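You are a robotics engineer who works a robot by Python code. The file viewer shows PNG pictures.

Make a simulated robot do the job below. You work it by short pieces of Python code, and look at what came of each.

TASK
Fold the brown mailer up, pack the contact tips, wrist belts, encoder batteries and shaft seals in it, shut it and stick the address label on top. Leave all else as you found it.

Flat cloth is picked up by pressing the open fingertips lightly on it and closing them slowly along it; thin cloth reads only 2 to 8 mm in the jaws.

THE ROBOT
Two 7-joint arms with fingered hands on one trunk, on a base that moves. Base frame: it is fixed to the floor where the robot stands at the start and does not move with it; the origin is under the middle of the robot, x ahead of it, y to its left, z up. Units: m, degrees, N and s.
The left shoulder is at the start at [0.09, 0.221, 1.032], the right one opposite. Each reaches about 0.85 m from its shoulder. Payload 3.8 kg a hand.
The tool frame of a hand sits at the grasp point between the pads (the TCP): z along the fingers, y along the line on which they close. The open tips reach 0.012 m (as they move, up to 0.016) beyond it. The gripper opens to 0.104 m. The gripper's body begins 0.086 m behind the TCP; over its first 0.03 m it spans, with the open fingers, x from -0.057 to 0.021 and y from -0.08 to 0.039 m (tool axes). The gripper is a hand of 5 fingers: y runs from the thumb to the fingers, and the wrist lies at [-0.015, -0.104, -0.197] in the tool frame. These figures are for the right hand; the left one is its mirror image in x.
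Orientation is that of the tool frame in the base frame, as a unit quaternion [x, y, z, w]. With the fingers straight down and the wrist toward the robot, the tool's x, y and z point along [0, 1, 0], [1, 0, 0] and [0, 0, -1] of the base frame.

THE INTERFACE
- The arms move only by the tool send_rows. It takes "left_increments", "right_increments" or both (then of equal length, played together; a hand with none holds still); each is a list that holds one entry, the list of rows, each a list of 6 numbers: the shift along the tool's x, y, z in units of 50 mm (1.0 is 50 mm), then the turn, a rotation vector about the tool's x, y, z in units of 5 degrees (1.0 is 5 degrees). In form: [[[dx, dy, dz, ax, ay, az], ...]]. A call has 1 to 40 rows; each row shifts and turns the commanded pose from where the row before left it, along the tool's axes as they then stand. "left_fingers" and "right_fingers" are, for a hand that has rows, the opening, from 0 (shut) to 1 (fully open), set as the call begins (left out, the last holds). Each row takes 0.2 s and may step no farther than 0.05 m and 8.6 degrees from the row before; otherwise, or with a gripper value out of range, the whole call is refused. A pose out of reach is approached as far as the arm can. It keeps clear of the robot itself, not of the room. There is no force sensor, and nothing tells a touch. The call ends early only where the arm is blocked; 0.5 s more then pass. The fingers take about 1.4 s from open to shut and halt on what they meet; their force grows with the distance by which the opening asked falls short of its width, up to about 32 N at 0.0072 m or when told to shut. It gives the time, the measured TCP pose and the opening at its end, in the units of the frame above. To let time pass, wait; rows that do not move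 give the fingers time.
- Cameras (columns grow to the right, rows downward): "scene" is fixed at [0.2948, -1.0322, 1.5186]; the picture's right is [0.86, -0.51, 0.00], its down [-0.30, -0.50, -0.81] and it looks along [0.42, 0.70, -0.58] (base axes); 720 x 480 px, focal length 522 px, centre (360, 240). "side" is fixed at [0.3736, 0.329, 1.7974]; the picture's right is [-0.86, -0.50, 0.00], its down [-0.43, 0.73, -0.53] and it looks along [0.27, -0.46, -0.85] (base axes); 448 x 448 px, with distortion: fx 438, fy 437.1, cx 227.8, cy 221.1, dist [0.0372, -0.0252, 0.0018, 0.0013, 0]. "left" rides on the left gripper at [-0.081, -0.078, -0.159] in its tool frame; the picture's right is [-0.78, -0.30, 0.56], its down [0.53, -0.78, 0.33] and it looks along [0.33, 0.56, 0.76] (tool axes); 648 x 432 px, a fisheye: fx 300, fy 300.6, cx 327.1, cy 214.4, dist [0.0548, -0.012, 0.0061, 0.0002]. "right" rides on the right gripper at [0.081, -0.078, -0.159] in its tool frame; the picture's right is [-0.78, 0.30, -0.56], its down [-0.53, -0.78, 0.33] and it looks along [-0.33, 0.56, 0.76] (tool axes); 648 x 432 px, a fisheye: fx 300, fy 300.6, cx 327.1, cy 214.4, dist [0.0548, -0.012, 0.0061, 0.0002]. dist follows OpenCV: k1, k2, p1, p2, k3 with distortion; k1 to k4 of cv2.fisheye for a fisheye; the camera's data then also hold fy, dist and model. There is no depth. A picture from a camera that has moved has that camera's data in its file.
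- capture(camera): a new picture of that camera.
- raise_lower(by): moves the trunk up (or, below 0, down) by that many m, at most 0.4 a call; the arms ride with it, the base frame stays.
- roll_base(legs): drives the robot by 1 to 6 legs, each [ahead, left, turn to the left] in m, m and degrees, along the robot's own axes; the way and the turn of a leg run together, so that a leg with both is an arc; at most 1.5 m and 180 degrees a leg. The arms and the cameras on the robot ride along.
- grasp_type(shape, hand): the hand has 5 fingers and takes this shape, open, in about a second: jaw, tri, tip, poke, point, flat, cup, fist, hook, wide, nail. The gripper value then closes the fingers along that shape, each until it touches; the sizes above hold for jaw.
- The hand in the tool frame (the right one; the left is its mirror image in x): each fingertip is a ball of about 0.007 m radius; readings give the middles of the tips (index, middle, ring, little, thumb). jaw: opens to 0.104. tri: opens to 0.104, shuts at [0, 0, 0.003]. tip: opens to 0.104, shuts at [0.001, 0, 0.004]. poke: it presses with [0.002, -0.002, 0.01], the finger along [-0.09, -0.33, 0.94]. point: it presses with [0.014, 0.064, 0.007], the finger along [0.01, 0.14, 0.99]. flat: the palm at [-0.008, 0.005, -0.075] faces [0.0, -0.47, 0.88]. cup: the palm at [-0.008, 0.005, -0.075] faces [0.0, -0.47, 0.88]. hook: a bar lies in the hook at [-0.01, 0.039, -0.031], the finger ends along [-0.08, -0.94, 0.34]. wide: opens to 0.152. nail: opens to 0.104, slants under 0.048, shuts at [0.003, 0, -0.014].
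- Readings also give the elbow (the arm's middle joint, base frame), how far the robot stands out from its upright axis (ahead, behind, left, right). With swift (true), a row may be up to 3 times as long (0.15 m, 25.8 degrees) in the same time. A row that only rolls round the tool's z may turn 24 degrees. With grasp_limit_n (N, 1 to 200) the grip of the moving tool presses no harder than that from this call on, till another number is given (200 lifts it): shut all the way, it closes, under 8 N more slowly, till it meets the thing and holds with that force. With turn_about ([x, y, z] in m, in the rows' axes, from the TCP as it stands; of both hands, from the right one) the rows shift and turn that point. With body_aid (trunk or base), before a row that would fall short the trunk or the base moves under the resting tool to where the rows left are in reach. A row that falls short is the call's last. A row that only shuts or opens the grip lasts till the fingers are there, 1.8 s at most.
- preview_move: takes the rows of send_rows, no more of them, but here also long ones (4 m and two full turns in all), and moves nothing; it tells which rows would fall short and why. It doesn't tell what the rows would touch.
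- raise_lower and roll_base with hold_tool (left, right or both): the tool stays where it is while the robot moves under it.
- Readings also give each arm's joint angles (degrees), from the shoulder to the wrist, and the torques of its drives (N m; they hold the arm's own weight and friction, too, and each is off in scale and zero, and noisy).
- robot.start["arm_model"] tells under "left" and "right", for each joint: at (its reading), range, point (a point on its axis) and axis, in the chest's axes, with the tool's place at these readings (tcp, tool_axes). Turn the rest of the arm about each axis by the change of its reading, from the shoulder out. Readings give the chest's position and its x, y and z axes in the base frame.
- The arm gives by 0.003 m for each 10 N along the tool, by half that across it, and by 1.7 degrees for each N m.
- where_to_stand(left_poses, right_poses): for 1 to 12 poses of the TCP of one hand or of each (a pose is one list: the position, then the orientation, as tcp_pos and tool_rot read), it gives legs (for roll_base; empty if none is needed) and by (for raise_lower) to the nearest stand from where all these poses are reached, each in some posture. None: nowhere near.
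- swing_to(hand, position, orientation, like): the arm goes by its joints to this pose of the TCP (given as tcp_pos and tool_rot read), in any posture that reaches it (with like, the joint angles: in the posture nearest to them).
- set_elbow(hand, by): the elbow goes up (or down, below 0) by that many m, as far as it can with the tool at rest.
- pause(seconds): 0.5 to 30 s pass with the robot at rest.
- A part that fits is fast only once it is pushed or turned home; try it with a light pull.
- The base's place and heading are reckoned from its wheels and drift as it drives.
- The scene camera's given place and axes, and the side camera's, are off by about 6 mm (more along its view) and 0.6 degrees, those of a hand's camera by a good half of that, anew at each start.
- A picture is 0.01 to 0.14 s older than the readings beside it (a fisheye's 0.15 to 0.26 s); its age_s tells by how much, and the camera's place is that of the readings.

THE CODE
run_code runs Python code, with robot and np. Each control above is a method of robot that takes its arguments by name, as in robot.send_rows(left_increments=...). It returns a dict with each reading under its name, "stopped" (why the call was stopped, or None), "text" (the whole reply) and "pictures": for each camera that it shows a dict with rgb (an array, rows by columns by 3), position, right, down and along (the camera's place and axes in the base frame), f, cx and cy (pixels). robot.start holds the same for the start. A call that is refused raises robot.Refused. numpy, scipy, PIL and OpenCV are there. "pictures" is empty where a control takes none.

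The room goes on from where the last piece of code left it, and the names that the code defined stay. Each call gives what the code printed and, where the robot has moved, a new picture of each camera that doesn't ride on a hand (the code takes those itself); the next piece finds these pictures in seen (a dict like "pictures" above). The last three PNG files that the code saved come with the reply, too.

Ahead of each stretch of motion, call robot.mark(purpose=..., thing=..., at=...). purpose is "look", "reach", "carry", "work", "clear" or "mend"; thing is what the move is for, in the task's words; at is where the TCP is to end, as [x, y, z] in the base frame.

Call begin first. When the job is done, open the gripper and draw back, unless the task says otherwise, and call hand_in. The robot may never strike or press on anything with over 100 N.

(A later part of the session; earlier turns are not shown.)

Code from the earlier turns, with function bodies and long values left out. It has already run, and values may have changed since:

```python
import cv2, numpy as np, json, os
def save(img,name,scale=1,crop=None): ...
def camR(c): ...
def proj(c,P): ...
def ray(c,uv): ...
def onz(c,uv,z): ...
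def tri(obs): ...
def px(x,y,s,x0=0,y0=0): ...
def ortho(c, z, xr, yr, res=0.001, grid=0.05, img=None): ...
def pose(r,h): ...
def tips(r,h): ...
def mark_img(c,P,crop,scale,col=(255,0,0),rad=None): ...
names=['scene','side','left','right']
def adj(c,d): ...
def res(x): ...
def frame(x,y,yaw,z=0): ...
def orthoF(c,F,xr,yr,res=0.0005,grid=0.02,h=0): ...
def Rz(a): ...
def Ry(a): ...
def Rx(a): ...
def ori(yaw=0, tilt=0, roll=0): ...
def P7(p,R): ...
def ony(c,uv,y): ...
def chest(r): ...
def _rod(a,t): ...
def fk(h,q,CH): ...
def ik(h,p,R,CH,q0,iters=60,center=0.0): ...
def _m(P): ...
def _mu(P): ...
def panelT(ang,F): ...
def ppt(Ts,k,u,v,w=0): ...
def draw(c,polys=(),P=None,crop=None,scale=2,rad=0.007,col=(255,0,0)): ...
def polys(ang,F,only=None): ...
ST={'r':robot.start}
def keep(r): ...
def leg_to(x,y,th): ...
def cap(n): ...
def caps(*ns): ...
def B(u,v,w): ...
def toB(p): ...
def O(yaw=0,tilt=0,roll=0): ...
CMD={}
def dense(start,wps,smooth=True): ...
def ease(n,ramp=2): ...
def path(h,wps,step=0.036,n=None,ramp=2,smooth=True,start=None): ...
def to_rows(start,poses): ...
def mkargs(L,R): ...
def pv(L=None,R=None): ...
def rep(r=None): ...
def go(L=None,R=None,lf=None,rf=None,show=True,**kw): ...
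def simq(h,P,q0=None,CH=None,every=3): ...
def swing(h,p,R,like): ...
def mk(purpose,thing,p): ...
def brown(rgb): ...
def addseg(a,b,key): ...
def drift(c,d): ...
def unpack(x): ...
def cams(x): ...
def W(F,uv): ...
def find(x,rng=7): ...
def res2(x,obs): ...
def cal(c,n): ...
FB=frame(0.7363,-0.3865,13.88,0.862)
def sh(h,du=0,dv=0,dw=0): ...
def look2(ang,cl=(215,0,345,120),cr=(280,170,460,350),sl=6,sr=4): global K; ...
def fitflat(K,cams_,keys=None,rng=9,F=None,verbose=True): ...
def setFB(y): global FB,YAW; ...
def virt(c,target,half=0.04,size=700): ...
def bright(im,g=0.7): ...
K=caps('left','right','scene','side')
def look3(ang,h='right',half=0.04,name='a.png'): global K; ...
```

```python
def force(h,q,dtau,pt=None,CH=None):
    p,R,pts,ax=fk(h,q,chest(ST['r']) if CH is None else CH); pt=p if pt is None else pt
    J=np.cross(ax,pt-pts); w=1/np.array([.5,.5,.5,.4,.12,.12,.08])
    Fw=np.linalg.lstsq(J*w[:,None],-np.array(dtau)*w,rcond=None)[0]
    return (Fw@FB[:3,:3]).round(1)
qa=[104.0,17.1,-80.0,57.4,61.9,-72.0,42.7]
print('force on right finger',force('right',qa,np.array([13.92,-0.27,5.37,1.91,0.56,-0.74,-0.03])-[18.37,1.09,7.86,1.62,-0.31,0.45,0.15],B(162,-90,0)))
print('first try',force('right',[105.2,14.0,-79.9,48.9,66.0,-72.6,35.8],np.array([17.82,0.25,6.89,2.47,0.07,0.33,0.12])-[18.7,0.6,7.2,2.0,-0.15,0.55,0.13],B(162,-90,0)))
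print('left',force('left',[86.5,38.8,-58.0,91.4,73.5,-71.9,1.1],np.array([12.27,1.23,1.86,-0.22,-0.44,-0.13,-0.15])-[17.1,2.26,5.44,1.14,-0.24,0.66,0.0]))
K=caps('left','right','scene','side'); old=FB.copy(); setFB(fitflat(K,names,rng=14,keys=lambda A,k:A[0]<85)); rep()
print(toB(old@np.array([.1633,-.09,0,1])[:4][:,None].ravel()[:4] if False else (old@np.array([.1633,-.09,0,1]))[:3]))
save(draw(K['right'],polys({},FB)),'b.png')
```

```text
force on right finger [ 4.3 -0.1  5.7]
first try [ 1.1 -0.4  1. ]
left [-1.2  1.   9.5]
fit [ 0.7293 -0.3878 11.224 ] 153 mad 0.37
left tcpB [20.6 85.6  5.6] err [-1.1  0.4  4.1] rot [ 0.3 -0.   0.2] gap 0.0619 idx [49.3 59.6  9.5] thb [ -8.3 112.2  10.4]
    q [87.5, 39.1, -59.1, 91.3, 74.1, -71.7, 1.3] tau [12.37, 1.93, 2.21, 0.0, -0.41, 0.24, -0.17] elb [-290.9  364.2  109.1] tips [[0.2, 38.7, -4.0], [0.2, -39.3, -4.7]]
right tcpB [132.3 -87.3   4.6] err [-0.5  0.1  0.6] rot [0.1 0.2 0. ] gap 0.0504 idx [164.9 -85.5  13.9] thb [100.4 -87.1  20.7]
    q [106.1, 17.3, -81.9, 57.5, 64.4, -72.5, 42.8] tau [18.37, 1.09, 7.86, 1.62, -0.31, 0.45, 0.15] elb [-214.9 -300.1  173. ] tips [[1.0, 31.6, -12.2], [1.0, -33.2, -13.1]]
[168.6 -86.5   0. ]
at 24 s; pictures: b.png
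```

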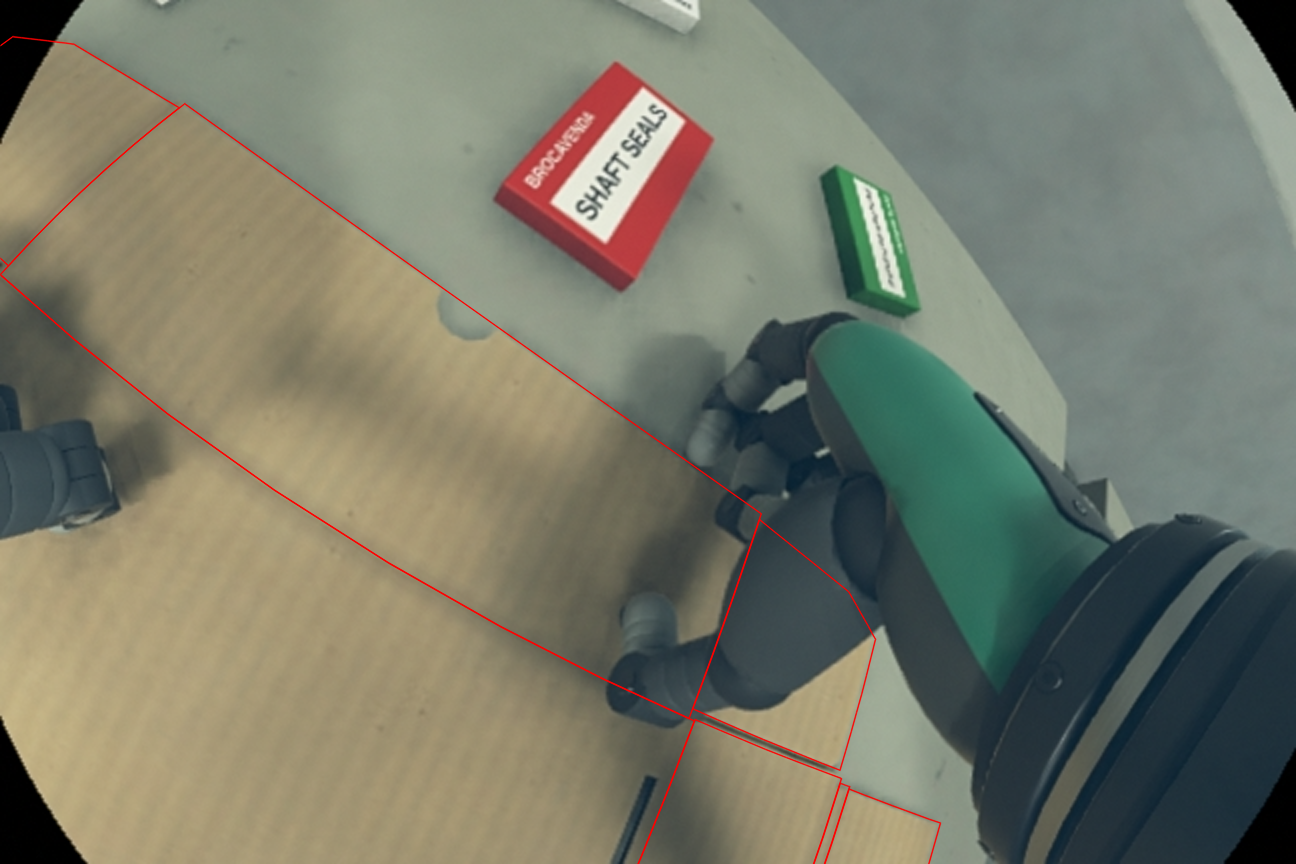

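```python
mk('mend','brown mailer',B(-25,45,2))
PL=path('left',[(B(17,82,22),O(-45)),(B(-22,48,24),O(-45)),(B(-25,45,12),O(-45))],n=8)+path('left',[(B(-25,45,1),O(-45))],n=3,start=(B(-25,45,12),O(-45)))
PR=path('right',[(B(143,-80,6),O(0,-6)),(B(144,-78,-6),O(0,-6))],n=9)
r=go(PL,PR,lf=1.0,rf=0.46)
K=caps('left','right','scene','side'); fitflat(K,names,rng=8,keys=lambda A,k:A[0]<85)
look3({})
```

```text
["left joints allow a turn about the tool's z of: [110.0, -150.0]", "right joints allow a turn about the tool's z of: [40.0, -50.0]"]
left tcpB [-25.2  46.4   7.5] err [-0.2  1.4  6.5] rot [-0.   0.1  0.1] gap 0.0891 idx [16.9  5.2  5.8] thb [-66.9  88.8   7. ]
    q [85.7, 39.3, -59.3, 101.7, 71.8, -73.1, 8.8] tau [10.25, 1.59, 0.24, -0.77, -0.16, -0.77, -0.11] elb [-295.   362.3  102.3] tips [[0.5, 58.9, 1.6], [0.6, -59.5, 0.6]]
right tcpB [144.8 -78.8  -5.8] err [ 0.8 -0.8  0.2] rot [ 0.2 -0.3 -0.2] gap 0.0471 idx [177.  -77.9   5. ] thb [115.4 -77.6  11.3]
    q [105.5, 12.7, -81.7, 50.2, 64.1, -71.6, 41.7] tau [17.47, 0.55, 6.4, 2.14, -0.07, 0.31, 0.13] elb [-213.1 -279.1  170.7] tips [[1.1, 31.0, -13.9], [1.2, -30.9, -14.1]]
fit [ 0.7293 -0.3877 11.235 ] 150 mad 0.29
at 28 s; pictures: scene, side, a.png
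```

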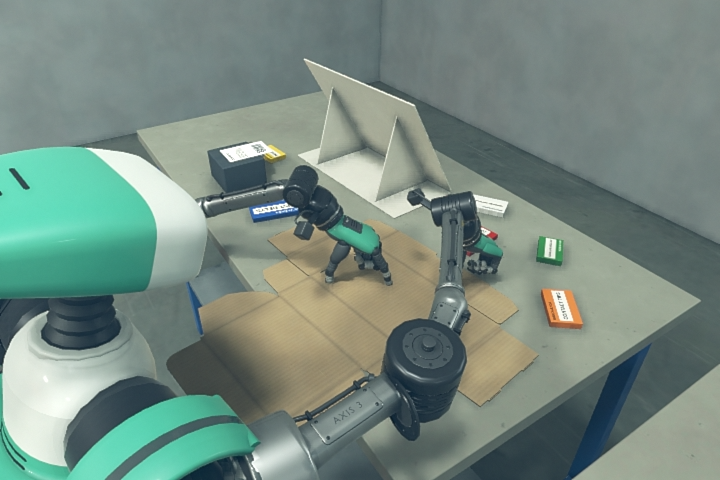

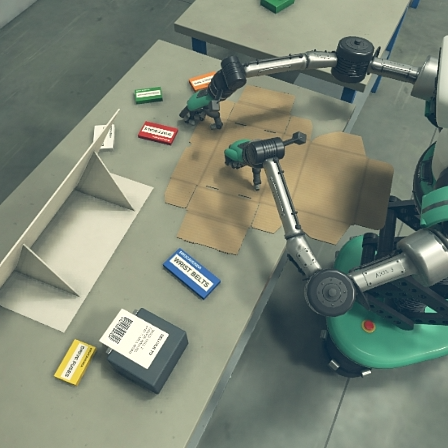

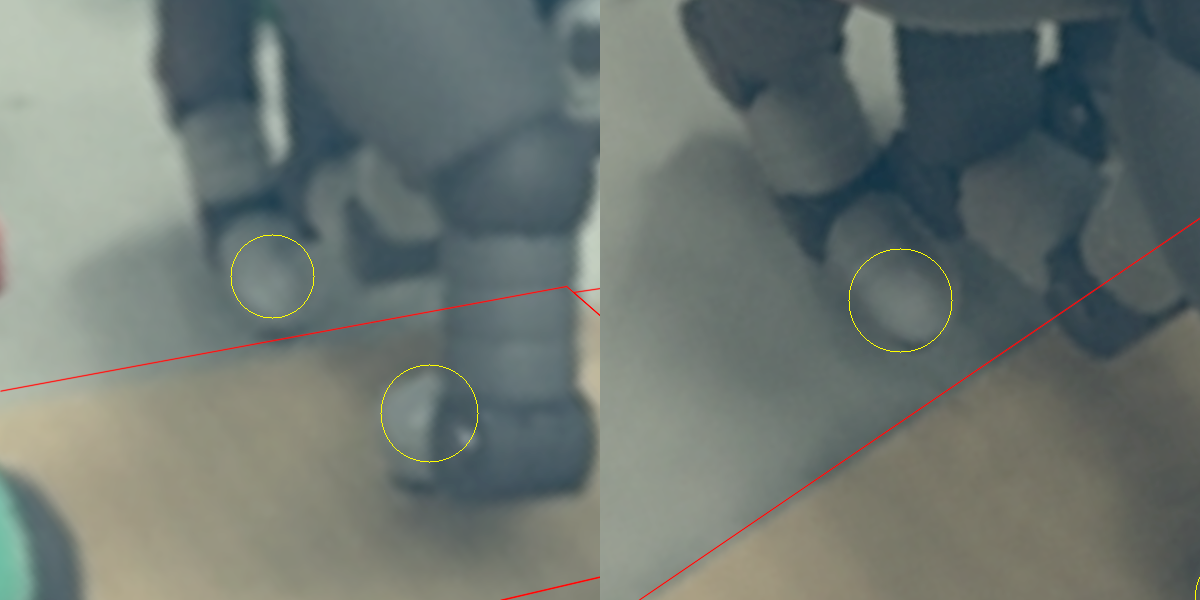

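```python
TAU0={'right':np.array([18.5,0.8,7.4,1.8,-0.2,0.5,0.14]),'left':np.array([16.6,2.4,5.2,1.0,-0.24,0.62,0.0])}
def frc(h,i=0):
    r=ST['r']; print(h,'F~',force(h,r[h+'_joint angles'],np.array(r[h+'_joint torques'])-TAU0[h],tips(r,h)[i]))
mk('work','brown mailer',B(124,-78,-7.5))
r=go(path('left',[sh('left',0,0,-4)],n=3),path('right',[(B(141,-78,-7.5),O(0,-6)),(B(124,-78,-7.5),O(0,-6))],n=8))
frc('right'); frc('left')
K=caps('left','right','scene','side'); fitflat(K,names,rng=8,keys=lambda A,k:A[0]<85)
look3({})
```

```text
["left joints allow a turn about the tool's z of: [110.0, -140.0]", "right joints allow a turn about the tool's z of: [50.0, -60.0]"]
left tcpB [-25.8  44.7   9.2] err [-0.8 -0.3 12.2] rot [-0.5 -0.7 -0. ] gap 0.0885 idx [11.5  6.8  6.2] thb [-67.6  86.    6.8]
    q [85.4, 39.7, -59.0, 102.3, 71.6, -72.3, 8.7] tau [5.09, 2.8, -3.38, -1.03, -0.29, -1.47, -0.12] elb [-295.3  361.3  100.8] tips [[-0.4, 53.2, 3.8], [-0.4, -58.7, 1.5]]
right tcpB [125.6 -79.   -4.1] err [ 1.6 -1.   3.4] rot [ 0.1 -0.7 -0.2] gap 0.048 idx [161.8 -79.7   7.3] thb [ 96.1 -77.7  12.8]
    q [105.0, 17.1, -81.8, 59.3, 62.6, -73.3, 46.3] tau [13.6, -1.77, 5.75, 2.96, 1.33, -1.24, -0.08] elb [-214.8 -299.8  170.6] tips [[-0.6, 35.0, -14.7], [1.2, -30.9, -14.1]]
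right F~ [9.4 0.  4.8]
left F~ [-4.4  4.2 20.9]
fit [ 0.7253 -0.3884 10.2357] 150 mad 0.42
at 32 s; pictures: scene, side, a.png
```

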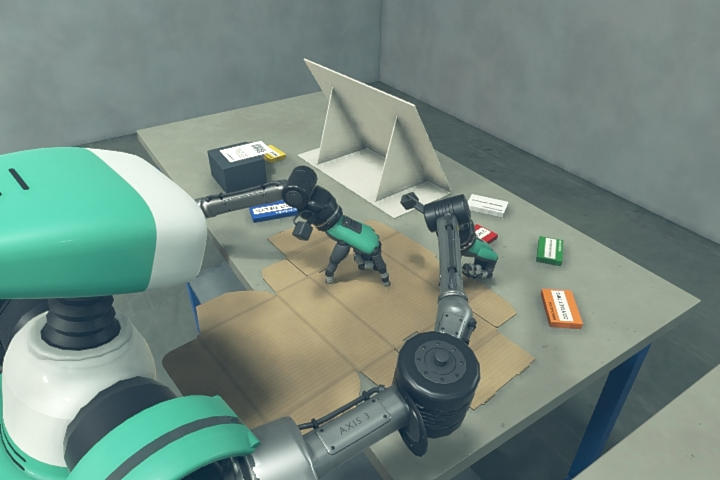

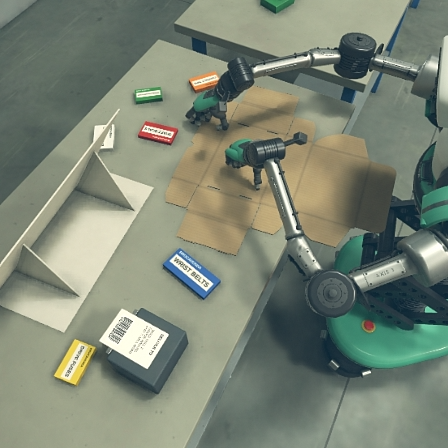

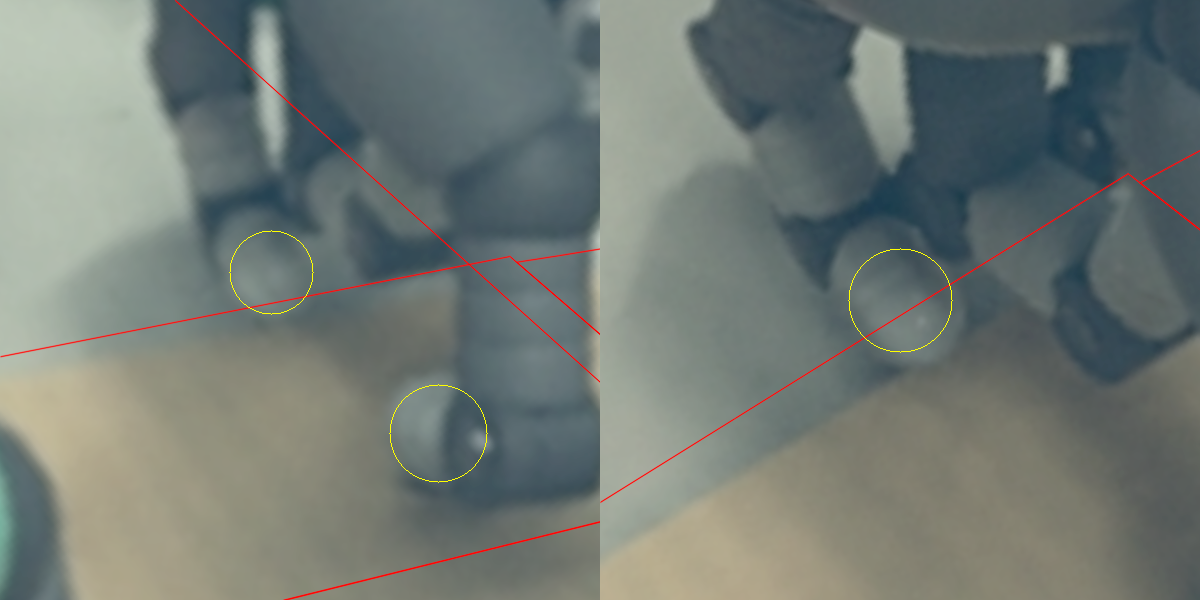

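```python
mk('work','brown mailer',B(121,-78,12))
r=go(None,path('right',[(B(123.3,-78,2),O(0,-6)),(B(121,-78,12),O(0,-6))],n=6))
frc('right'); frc('left')
K=caps('left','right','scene','side'); setFB(fitflat(K,names,rng=12,keys=lambda A,k:A[0]<85)); rep()
look3({'front':10})
```

```text
["right joints allow a turn about the tool's z of: [50.0, -60.0]"]
left tcpB [-26.2  43.4   9.4] err [-1.2 -1.6 12.4] rot [-0.8 -0.8 -0.4] gap 0.0884 idx [10.   6.8  6.5] thb [-67.7  86.    7.3]
    q [85.3, 40.0, -58.8, 102.6, 71.9, -72.0, 8.4] tau [4.96, 2.73, -3.01, -3.07, -1.19, -1.46, -0.23] elb [-295.5  366.7   99. ] tips [[0.1, 51.4, 4.0], [0.3, -59.5, 0.9]]
right tcpB [121.9 -80.2  11.6] err [ 0.9 -2.2 -0.4] rot [ 0.1 -0.1 -0.3] gap 0.047 idx [153.2 -79.1  22.1] thb [ 92.6 -78.9  28.8]
    q [106.3, 17.0, -80.8, 59.3, 63.3, -75.6, 45.7] tau [17.83, -2.39, 8.38, 4.45, 1.28, -0.29, 0.1] elb [-213.7 -301.9  175.7] tips [[1.3, 30.1, -13.6], [1.2, -30.9, -14.1]]
right F~ [ 9.3 -2.1 -1.5]
left F~ [-8.6  3.9 22.7]
fit [ 0.7228 -0.3887  9.4257] 154 mad 0.39
left tcpB [-21.   42.4   9.4] err [-1.1 -1.7 12.4] rot [-0.8 -0.9 -0.4] gap 0.0884 idx [16.3  6.9  6.5] thb [-63.8  83.6   7.3]
    q [85.3, 40.0, -58.8, 102.6, 71.9, -72.0, 8.4] tau [4.96, 2.73, -3.01, -3.07, -1.19, -1.46, -0.23] elb [-300.3  357.1   99. ] tips [[0.1, 51.4, 4.0], [0.3, -59.5, 0.9]]
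right tcpB [130.9 -76.5  11.6] err [ 1.  -2.2 -0.4] rot [ 0.1 -0.1 -0.3] gap 0.047 idx [162.2 -74.4  22.1] thb [101.6 -76.1  28.8]
    q [106.3, 17.0, -80.8, 59.3, 63.3, -75.6, 45.7] tau [17.83, -2.39, 8.38, 4.45, 1.28, -0.29, 0.1] elb [-197.6 -308.7  175.7] tips [[1.3, 30.1, -13.6], [1.2, -30.9, -14.1]]
at 36 s; pictures: scene, side, a.png
```

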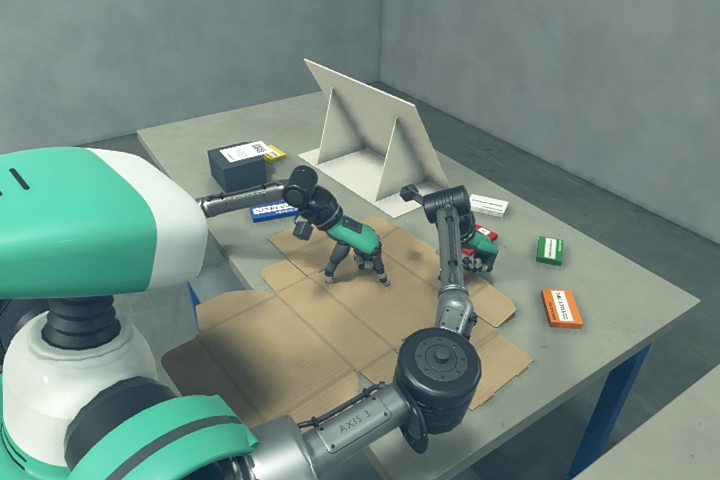

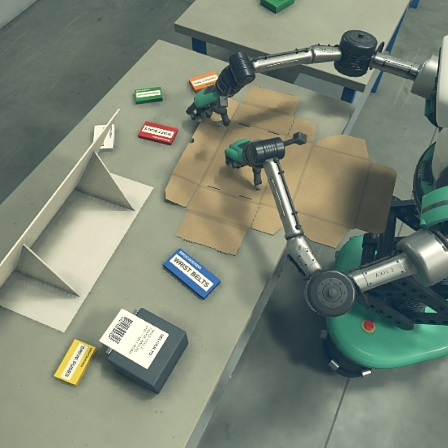

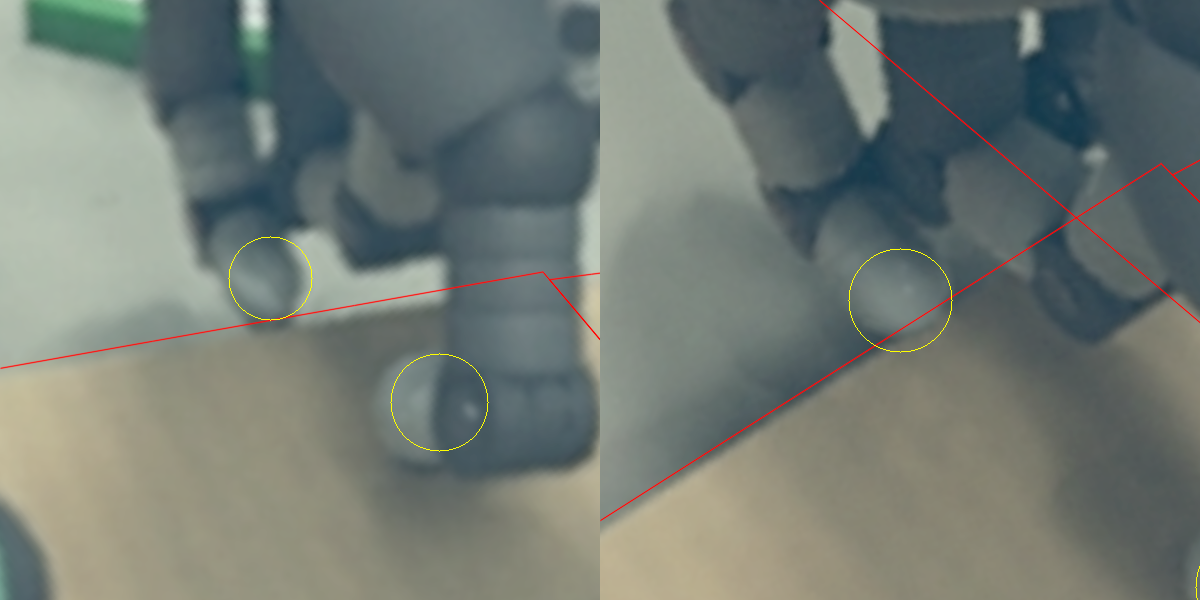

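```python
p0=toB(CMD['right'][0]); R0_=CMD['right'][1]
e=lambda t,r=78.8:np.array([r*np.cos(np.radians(t)),0,r*np.sin(np.radians(t))])
wp=[(B(*(p0+e(t,78.8-2.5*min(1,(t-10)/25))-e(10))),R0_) for t in np.arange(14,51,4)]
mk('work','brown mailer',wp[-1][0])
r=go(None,path('right',wp,n=10))
frc('right'); frc('left')
K=caps('left','right','scene','side'); setFB(fitflat(K,names,rng=8,keys=lambda A,k:A[0]<85)); rep()
look3({'front':50},half=0.06)
```

```text
["right joints allow a turn about the tool's z of: [60.0, -70.0]"]
left tcpB [-20.2  44.6   7.6] err [-0.4  0.5 10.6] rot [0.4 0.1 0.1] gap 0.0865 idx [24.5  4.2  5.7] thb [-65.4  83.6   8.2]
    q [86.0, 39.2, -59.3, 101.6, 71.7, -73.5, 8.8] tau [5.37, 2.49, -2.22, -0.53, -0.09, -1.01, -0.23] elb [-300.2  350.9  100.7] tips [[1.1, 60.3, 1.5], [-2.4, -59.6, -0.2]]
right tcpB [101.5 -75.6  56.6] err [ 0.2 -1.3 -0.2] rot [ 0.1 -0.3 -0. ] gap 0.0476 idx [133.  -74.5  67.7] thb [ 72.2 -75.3  73.7]
    q [110.2, 21.0, -80.0, 68.6, 65.7, -81.4, 49.4] tau [16.95, 0.96, 8.27, 1.17, -0.32, 0.51, 0.12] elb [-199.2 -321.1  195.9] tips [[0.1, 30.2, -14.2], [1.2, -30.9, -14.1]]
right F~ [-1.4  0.   1.5]
left F~ [-4.6  5.1 19.1]
fit [ 0.7227 -0.3886  9.3806] 156 mad 0.27
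left tcpB [-20.1  44.5   7.6] err [-0.4  0.5 10.6] rot [0.4 0.1 0.1] gap 0.0865 idx [24.7  4.2  5.7] thb [-65.3  83.5   8.2]
    q [86.0, 39.2, -59.3, 101.6, 71.7, -73.5, 8.8] tau [5.37, 2.49, -2.22, -0.53, -0.09, -1.01, -0.23] elb [-300.4  350.6  100.7] tips [[1.1, 60.3, 1.5], [-2.4, -59.6, -0.2]]
right tcpB [101.7 -75.5  56.6] err [ 0.2 -1.3 -0.2] rot [ 0.1 -0.3 -0. ] gap 0.0476 idx [133.2 -74.5  67.7] thb [ 72.3 -75.3  73.7]
    q [110.2, 21.0, -80.0, 68.6, 65.7, -81.4, 49.4] tau [16.95, 0.96, 8.27, 1.17, -0.32, 0.51, 0.12] elb [-198.8 -321.2  195.9] tips [[0.1, 30.2, -14.2], [1.2, -30.9, -14.1]]
at 41 s; pictures: scene, side, a.png
```

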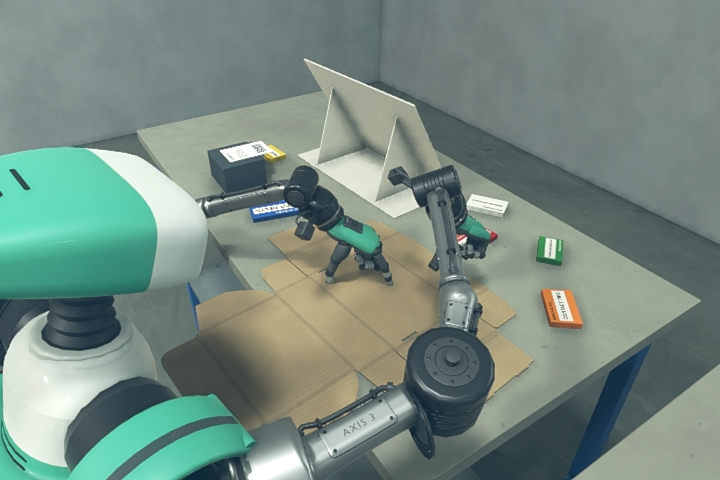

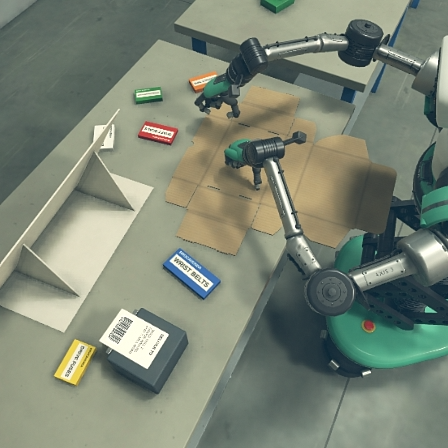

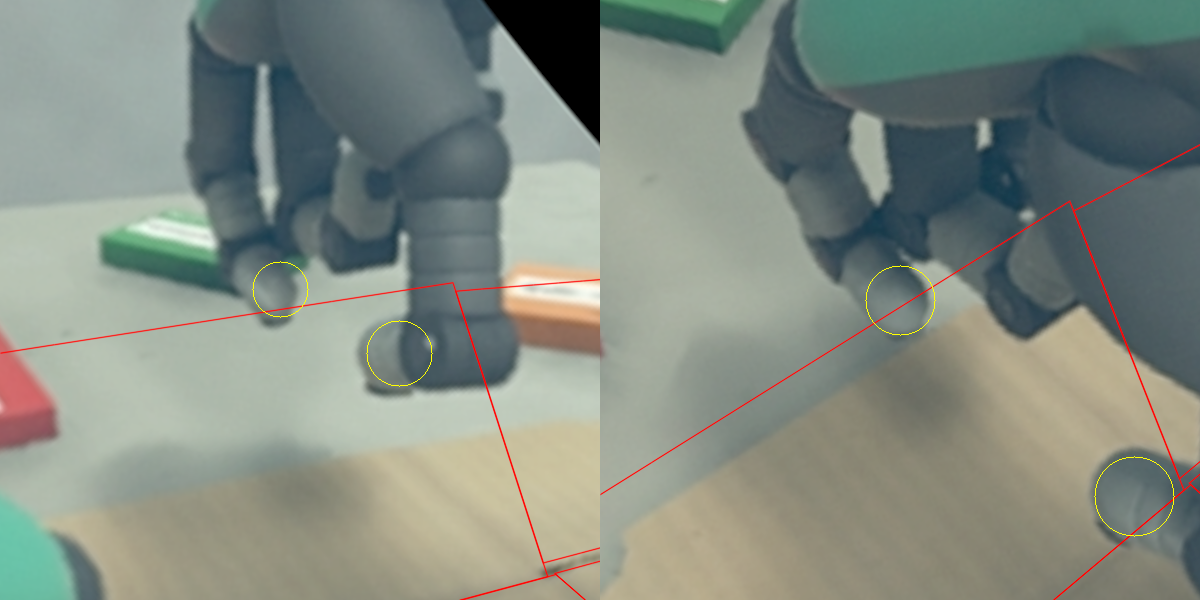

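```python
a=draw(K['left'],polys({'front':0},FB,['front','eFL','eFR','base']),crop=(200,0,520,300),scale=3)
b=draw(K['scene'],polys({'front':0},FB,['front','eFL','eFR','base']),crop=(330,190,550,350),scale=4)
c=draw(K['side'],polys({'front':0},FB,['front','eFL','eFR','base']),crop=(150,85,250,225),scale=6)
save(a,'a.png'); save(np.hstack([b,c[:640]]),'b.png'); save(c,'c.png')
```

```text
Traceback (most recent call last):
  File "code31", line 3, in <module>
    b=draw(K['scene'],polys({'front':0},FB,['front','eFL','eFR','base']),crop=(330,190,550,350),scale=4)
           ~^^^^^^^^^
KeyError: 'scene'
at 41 s; pictures: none, as the robot has not moved
```

```python
K=caps(*names)
a=draw(K['left'],polys({'front':0},FB,['front','eFL','eFR','base']),crop=(200,0,520,300),scale=3)
b=draw(K['scene'],polys({'front':0},FB,['front','eFL','eFR','base']),crop=(330,190,550,350),scale=4)
c=draw(K['side'],polys({'front':0},FB,['front','eFL','eFR','base']),crop=(150,75,250,235),scale=4)
save(a,'a.png'); save(np.hstack([b,c]),'b.png')
```

```text
at 44 s; pictures: a.png, b.png
```

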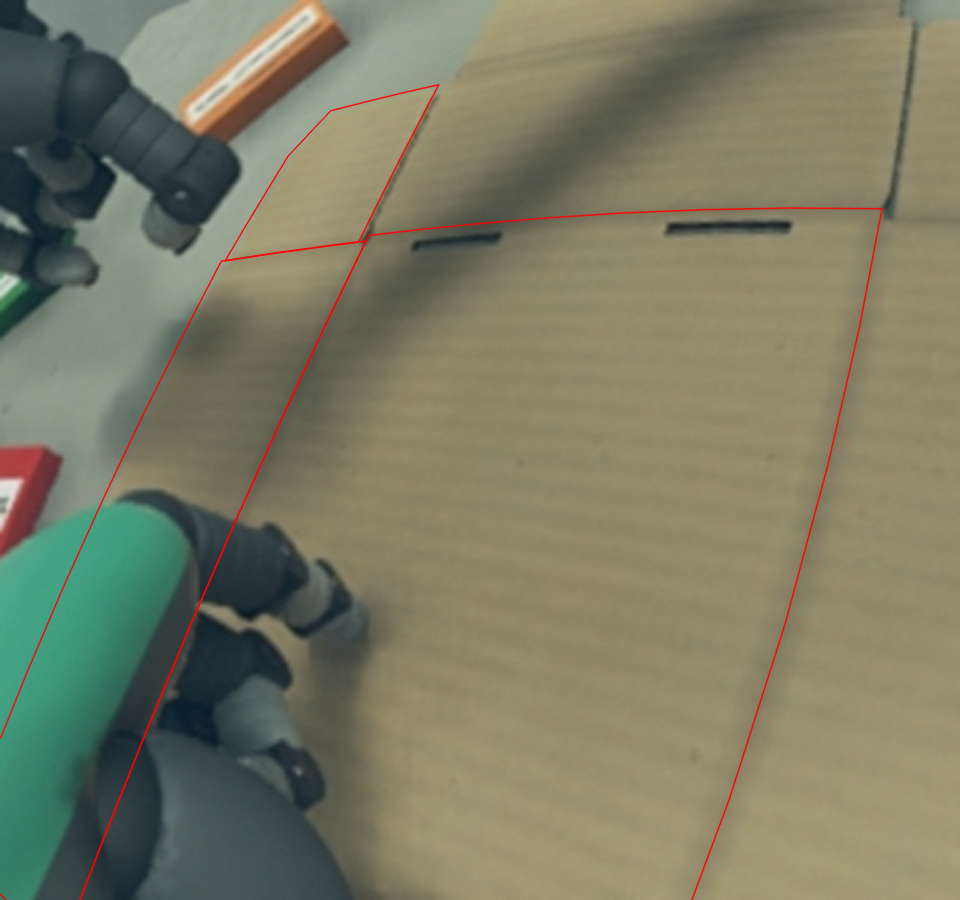

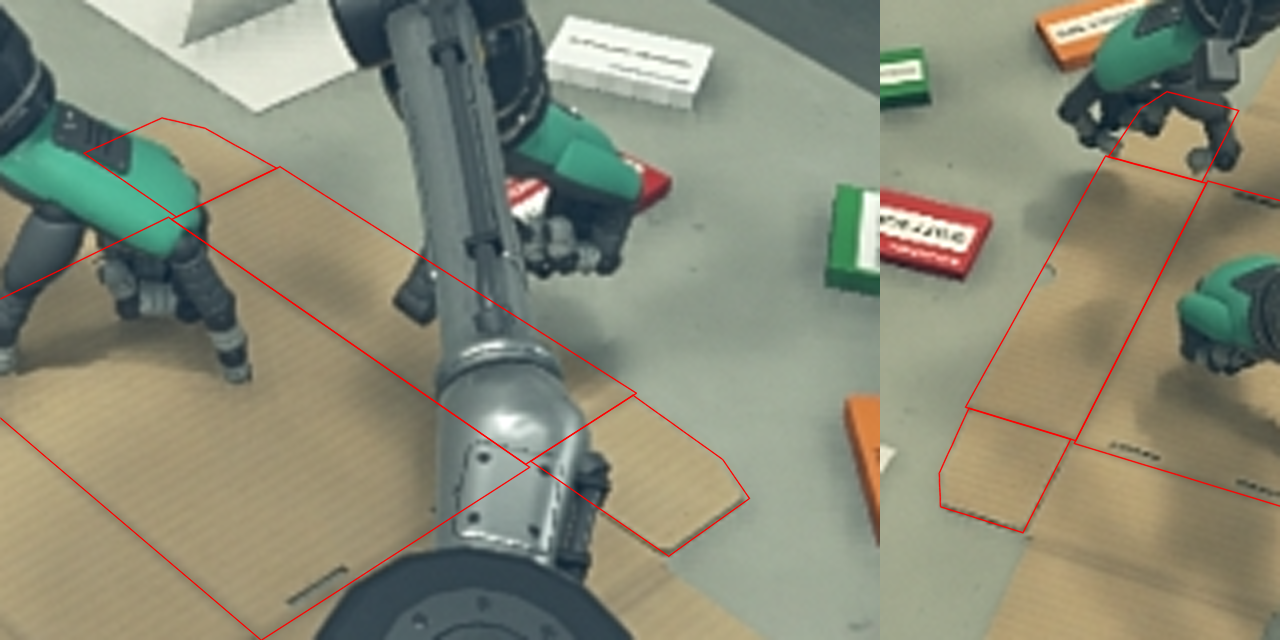

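```python
mk('mend','brown mailer',CMD['right'][0])
r=keep(robot.grasp_type(shape='hook',hand='right')); print((np.array(r['right_fingertips'])*1000).round(1),r['right_finger_gap'])
K=caps(*names); TT=tips(r,'right')
save(bright(np.hstack([draw(virt(K[n],pose(r,'right')[0]+[0,0,0.04],0.1,600),P=TT,scale=1) for n in('left','side','scene')])),'a.png')
E=[onz(K['side'],px(*uv,3.5),0.86) for uv in [(640,1568),(850,1150),(1245,368)]]; print(np.array(E),toB(np.array(E)))
for yaw,u,v in [(-90,-295,45),(-110,-295,45),(-90,-280,90),(-70,-290,60)]:
    P=path('left',[(B(-30,45,35),O(-45)),(B(u+20,v,35),O(yaw)),(B(u,v,-18),O(yaw))]); simq('left',P,every=100)
```

```text
[[  7.5  36.  -14.2]
 [ -9.7  40.2  -8. ]
 [-28.6  33.9 -15.5]
 [-47.2  24.7 -29. ]
 [ 48.8  49.  -41.9]] 0.04
[[ 0.4854  0.2906  0.86  ]
 [ 0.4971  0.0326  0.86  ]
 [ 0.5347 -0.7433  0.86  ]] [[-123.5  708.8   -2. ]
 [-153.9  452.4   -2. ]
 [-243.3 -319.3   -2. ]]
l 0 [ 87.  40. -60. 102.  73. -73.   8.] err 0.0 0.0 elb [-302.   354.1  104.3]
l 11 [ 61.  61. -42. 143.  97. -76. -22.] err 7.1 1.5 elb [-411.3  424.5   72.8]
l 0 [ 86.  40. -60. 102.  73. -73.   8.] err 0.0 0.0 elb [-302.2  354.3  104.1]
l 14 [ 77.  61. -59. 138. 109. -75. -42.] err 0.0 0.0 elb [-389.5  425.   106.3]
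l 0 [ 86.  40. -60. 102.  73. -73.   8.] err 0.0 0.0 elb [-302.   354.   104.1]
l 11 [ 71.  77. -52. 143. 108. -66. -35.] err 0.0 0.0 elb [-460.6  455.9  136.2]
l 0 [ 87.  40. -60. 102.  73. -73.   8.] err 0.0 0.0 elb [-302.   354.1  104.2]
l 11 [  37.   37.  -16.  143.   77. -101.   -8.] err 25.1 5.1 elb [-422.7  347.2  -41.5]
at 46 s; pictures: scene, side, a.png
```

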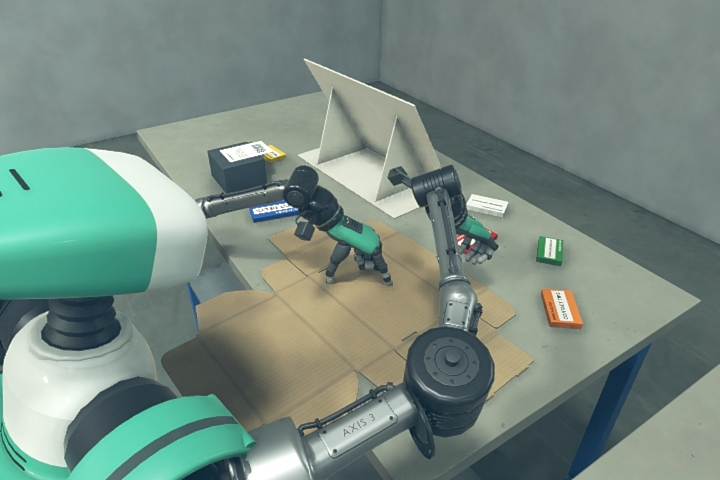

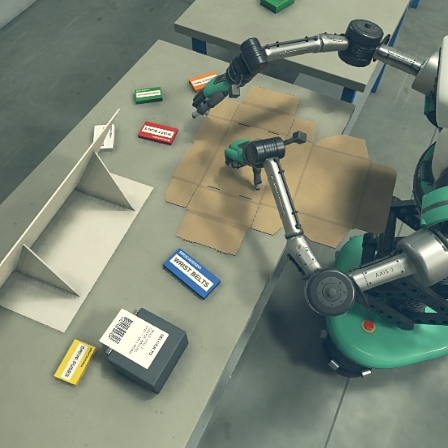

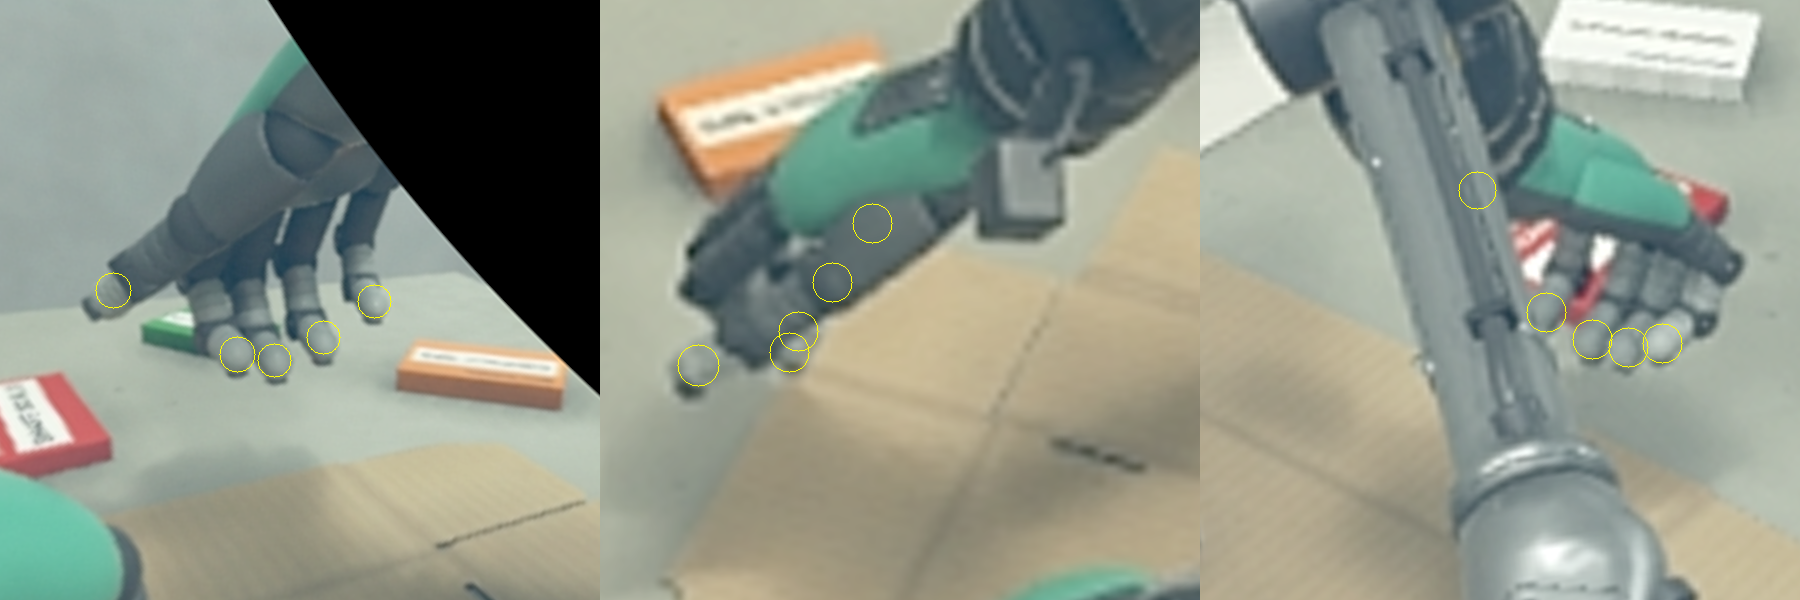

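```python
RH=O(12,0,12)
mk('work','brown mailer',B(-295,45,-10))
PL=path('left',[(B(-30,45,30),O(-47)),(B(-150,50,45),O(-78)),(B(-285,45,28),O(-108)),(B(-295,45,12),O(-110))],n=16)
PL+=path('left',[(B(-295,45,-10),O(-110))],n=4,start=PL[-1])
PR=path('right',[(B(135,-80,40),O(8,0,8)),(B(148,-80,3),RH)],n=12)
x=pv(PL,PR)
if 'every' in x['text']:
    r=go(PL,PR)
    K=caps(*names)
    save(draw(K['right'],polys({},FB),P=tips(r,'right')),'a.png')
    save(draw(K['scene'],polys({},FB),crop=(140,170,560,460),scale=3),'b.png')
```

```text
every row is in reach
["left joints allow a turn about the tool's z of: [170.0, -10.0]", "right joints allow a turn about the tool's z of: [70.0, -50.0]"]
left tcpB [-295.9   44.5  -10. ] err [-0.9 -0.5  0. ] rot [-0.1 -0.1 -0. ] gap 0.0915 idx [-315.5  -10.1  -12. ] thb [-276.9  101.6  -10.9]
    q [71.5, 58.5, -50.9, 138.8, 107.8, -79.6, -39.1] tau [9.44, 2.67, 2.81, -0.58, 0.3, 0.38, -0.02] elb [-384.3  419.5   85.6] tips [[0.3, 58.0, 2.1], [-1.7, -60.2, 0.8]]
right tcpB [148.4 -78.9   2.9] err [ 0.4  1.1 -0.1] rot [-0.1  0.   0.2] gap 0.0398 idx [180.2 -68.8  21.2] thb [187.9 -30.2  53.2]
    q [101.2, 25.4, -76.3, 63.9, 70.8, -60.7, 34.9] tau [18.25, 0.84, 8.74, 2.31, -0.04, 0.8, 0.14] elb [-207.2 -347.4  154.2] tips [[6.9, 33.2, -17.3], [48.8, 48.8, -41.2]]
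at 53 s; pictures: scene, side, a.png, b.png
```

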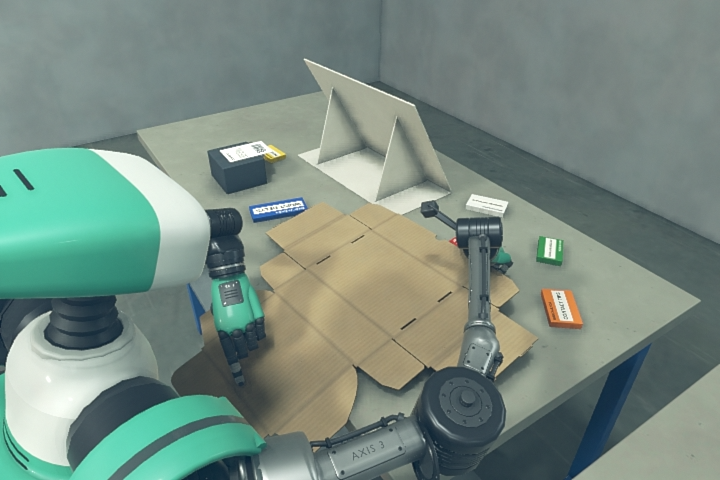

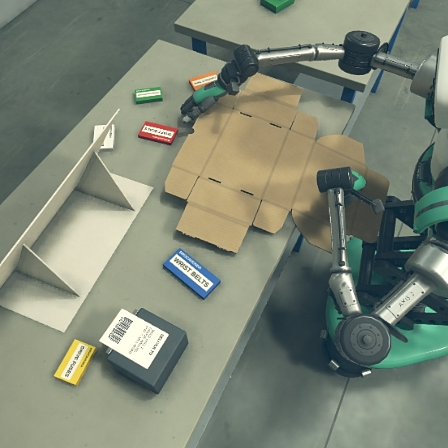

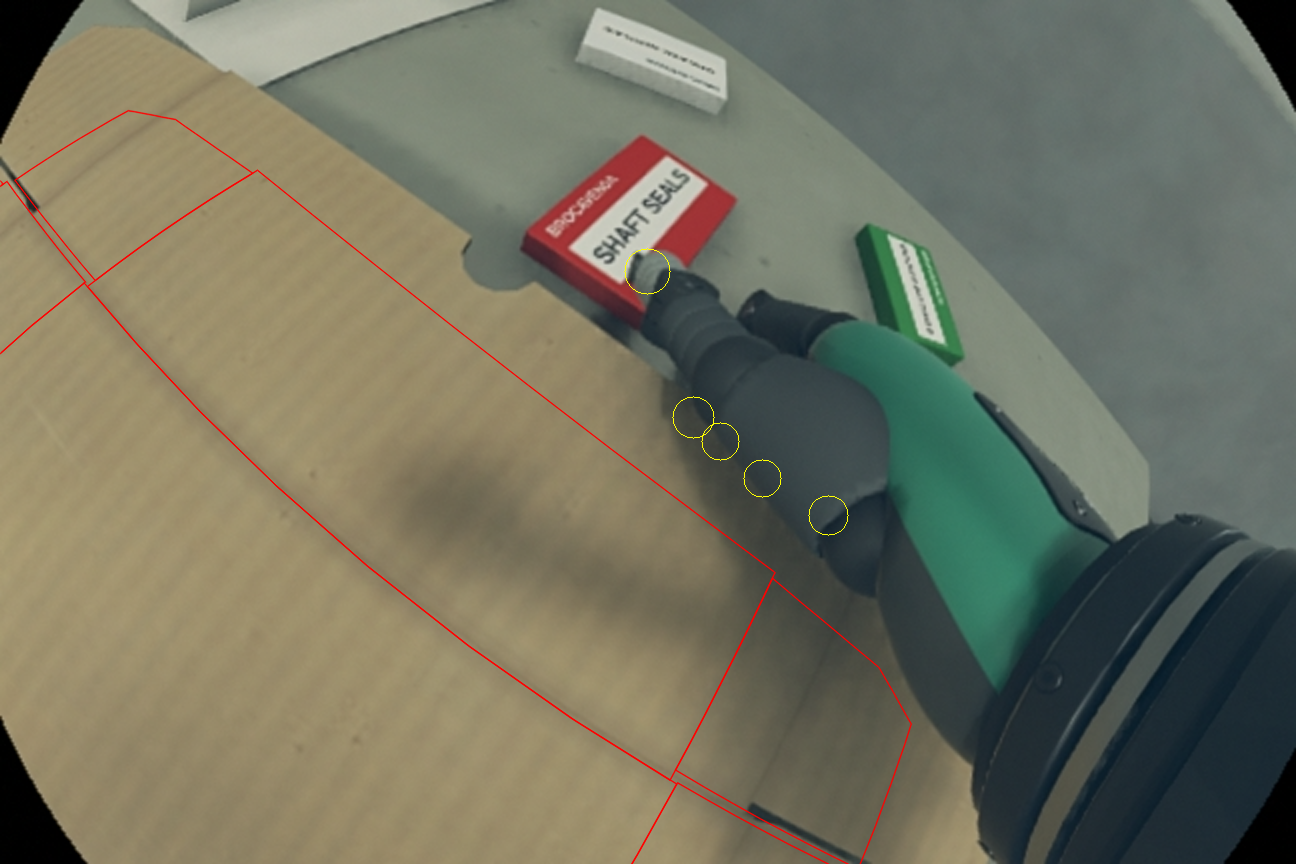

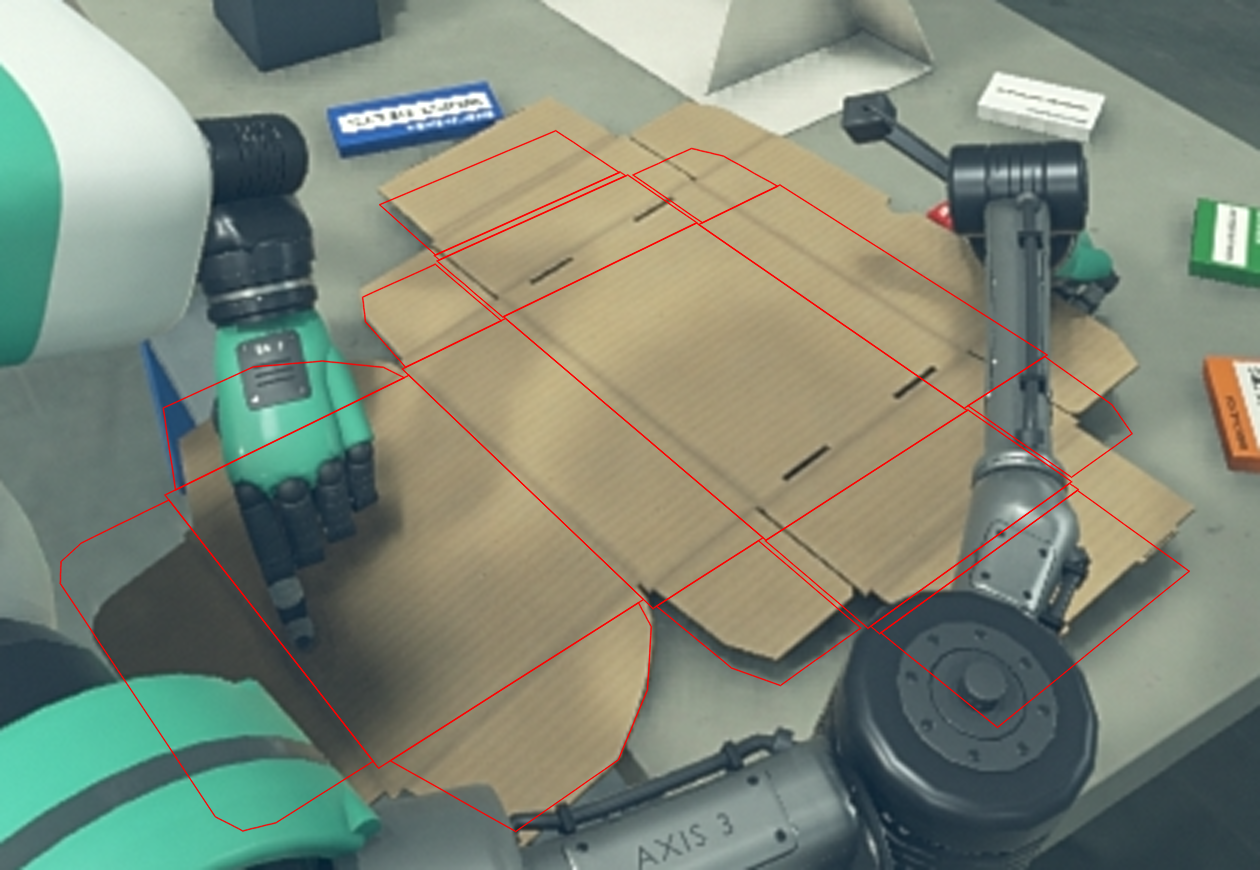

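```python
print(toB(tri([(K['right'],px(471,235,2)),(K['scene'],px(887,198,3,140,170))])[0]))
for uv in [(471,235),(538,284),(660,370)]:
    print([toB(onz(K['right'],px(*uv,2),0.862+w/1000)).round().tolist() for w in (30,40,50)])
print([toB(onz(K['scene'],px(1138,364,3,140,170),0.862+w/1000)).round().tolist() for w in (30,40,50)])
print(toB(tips(ST['r'],'right')),(np.array(ST['r']['right_fingertips'])*1000).round(1))
```

```text
[158.5  13.8  51.2]
[[178.0, 24.0, 30.0], [169.0, 19.0, 40.0], [161.0, 14.0, 50.0]]
[[178.0, -4.0, 30.0], [170.0, -7.0, 40.0], [162.0, -10.0, 50.0]]
[[180.0, -51.0, 30.0], [172.0, -51.0, 40.0], [163.0, -51.0, 50.0]]
[[169.0, -187.0, 30.0], [158.0, -193.0, 40.0], [147.0, -199.0, 50.0]]
[[ 180.2  -68.8   21.2]
 [ 187.8  -82.5   10.1]
 [ 185.3 -101.8   11.3]
 [ 180.8 -125.2   23.8]
 [ 187.9  -30.2   53.2]] [[  6.9  33.2 -17.3]
 [-10.1  37.7  -9.5]
 [-27.8  31.2 -14.5]
 [-46.7  21.9 -31.2]
 [ 48.8  48.8 -41.2]]
at 53 s; pictures: none, as the robot has not moved
```

```python
def hold(h,n): return [CMD[h]]*n
mk('work','brown mailer',B(113,-80,3))
a=sh('left',0,0,5)
PL=path('left',[a],n=2)+[a]*3
PL+=path('left',[(B(-290,45,22),O(-108)),(B(-160,42,55),O(-72)),(B(-35,36,48),O(-33)),(B(-25,35,30),O(-30))],n=16,start=a)[:-1]
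PL+=path('left',[(B(-25,35,-3),O(-30))],n=4,start=PL[-1])
PR=hold('right',1)+path('right',[(B(113,-80,3),RH)],n=4)
r=go(PL,PR); frc('right'); frc('left')
K=caps(*names); setFB(fitflat(K,names,rng=10,keys=lambda A,k:A[0]<85)); print(toB(tips(r,'right')))
save(draw(K['left'],polys({'front':21},FB),P=tips(r,'right')),'a.png')
```

```text
["left joints allow a turn about the tool's z of: [130.0, -170.0]", "right joints allow a turn about the tool's z of: [80.0, -70.0]"]
left tcpB [-25.3  32.8   8.5] err [-0.3 -2.2 11.5] rot [-0.4 -0.6 -0.2] gap 0.0976 idx [25.   3.9  7.1] thb [-78.9  64.    6.9]
    q [87.9, 39.2, -62.8, 107.0, 62.7, -74.9, 28.2] tau [6.48, 1.98, -2.22, -1.65, -0.23, -1.32, -0.23] elb [-298.6  353.4  105.5] tips [[0.3, 58.0, 2.1], [0.1, -62.0, 0.9]]
right tcpB [112.1 -80.4   1.9] err [-0.9 -0.4 -1.1] rot [0.1 0.3 0.3] gap 0.0399 idx [143.1 -68.8  19.3] thb [151.7 -31.8  52.2]
    q [99.8, 31.4, -76.2, 76.4, 68.3, -62.7, 42.0] tau [19.94, 0.63, 11.59, 2.62, -0.45, 1.4, 0.09] elb [-215.6 -379.4  143.1] tips [[8.3, 32.7, -16.2], [48.8, 48.8, -41.2]]
right F~ [-1.  -1.  -4.4]
left F~ [-7.   2.7 19.2]
fit [ 0.7173 -0.3885  9.4356] 150 mad 0.28
[[ 148.3  -70.    19.3]
 [ 156.7  -85.1    8.9]
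 [ 154.2 -104.5   10.1]
 [ 148.9 -128.3   20.9]
 [ 157.   -33.    52.2]]
at 59 s; pictures: scene, side, a.png
```

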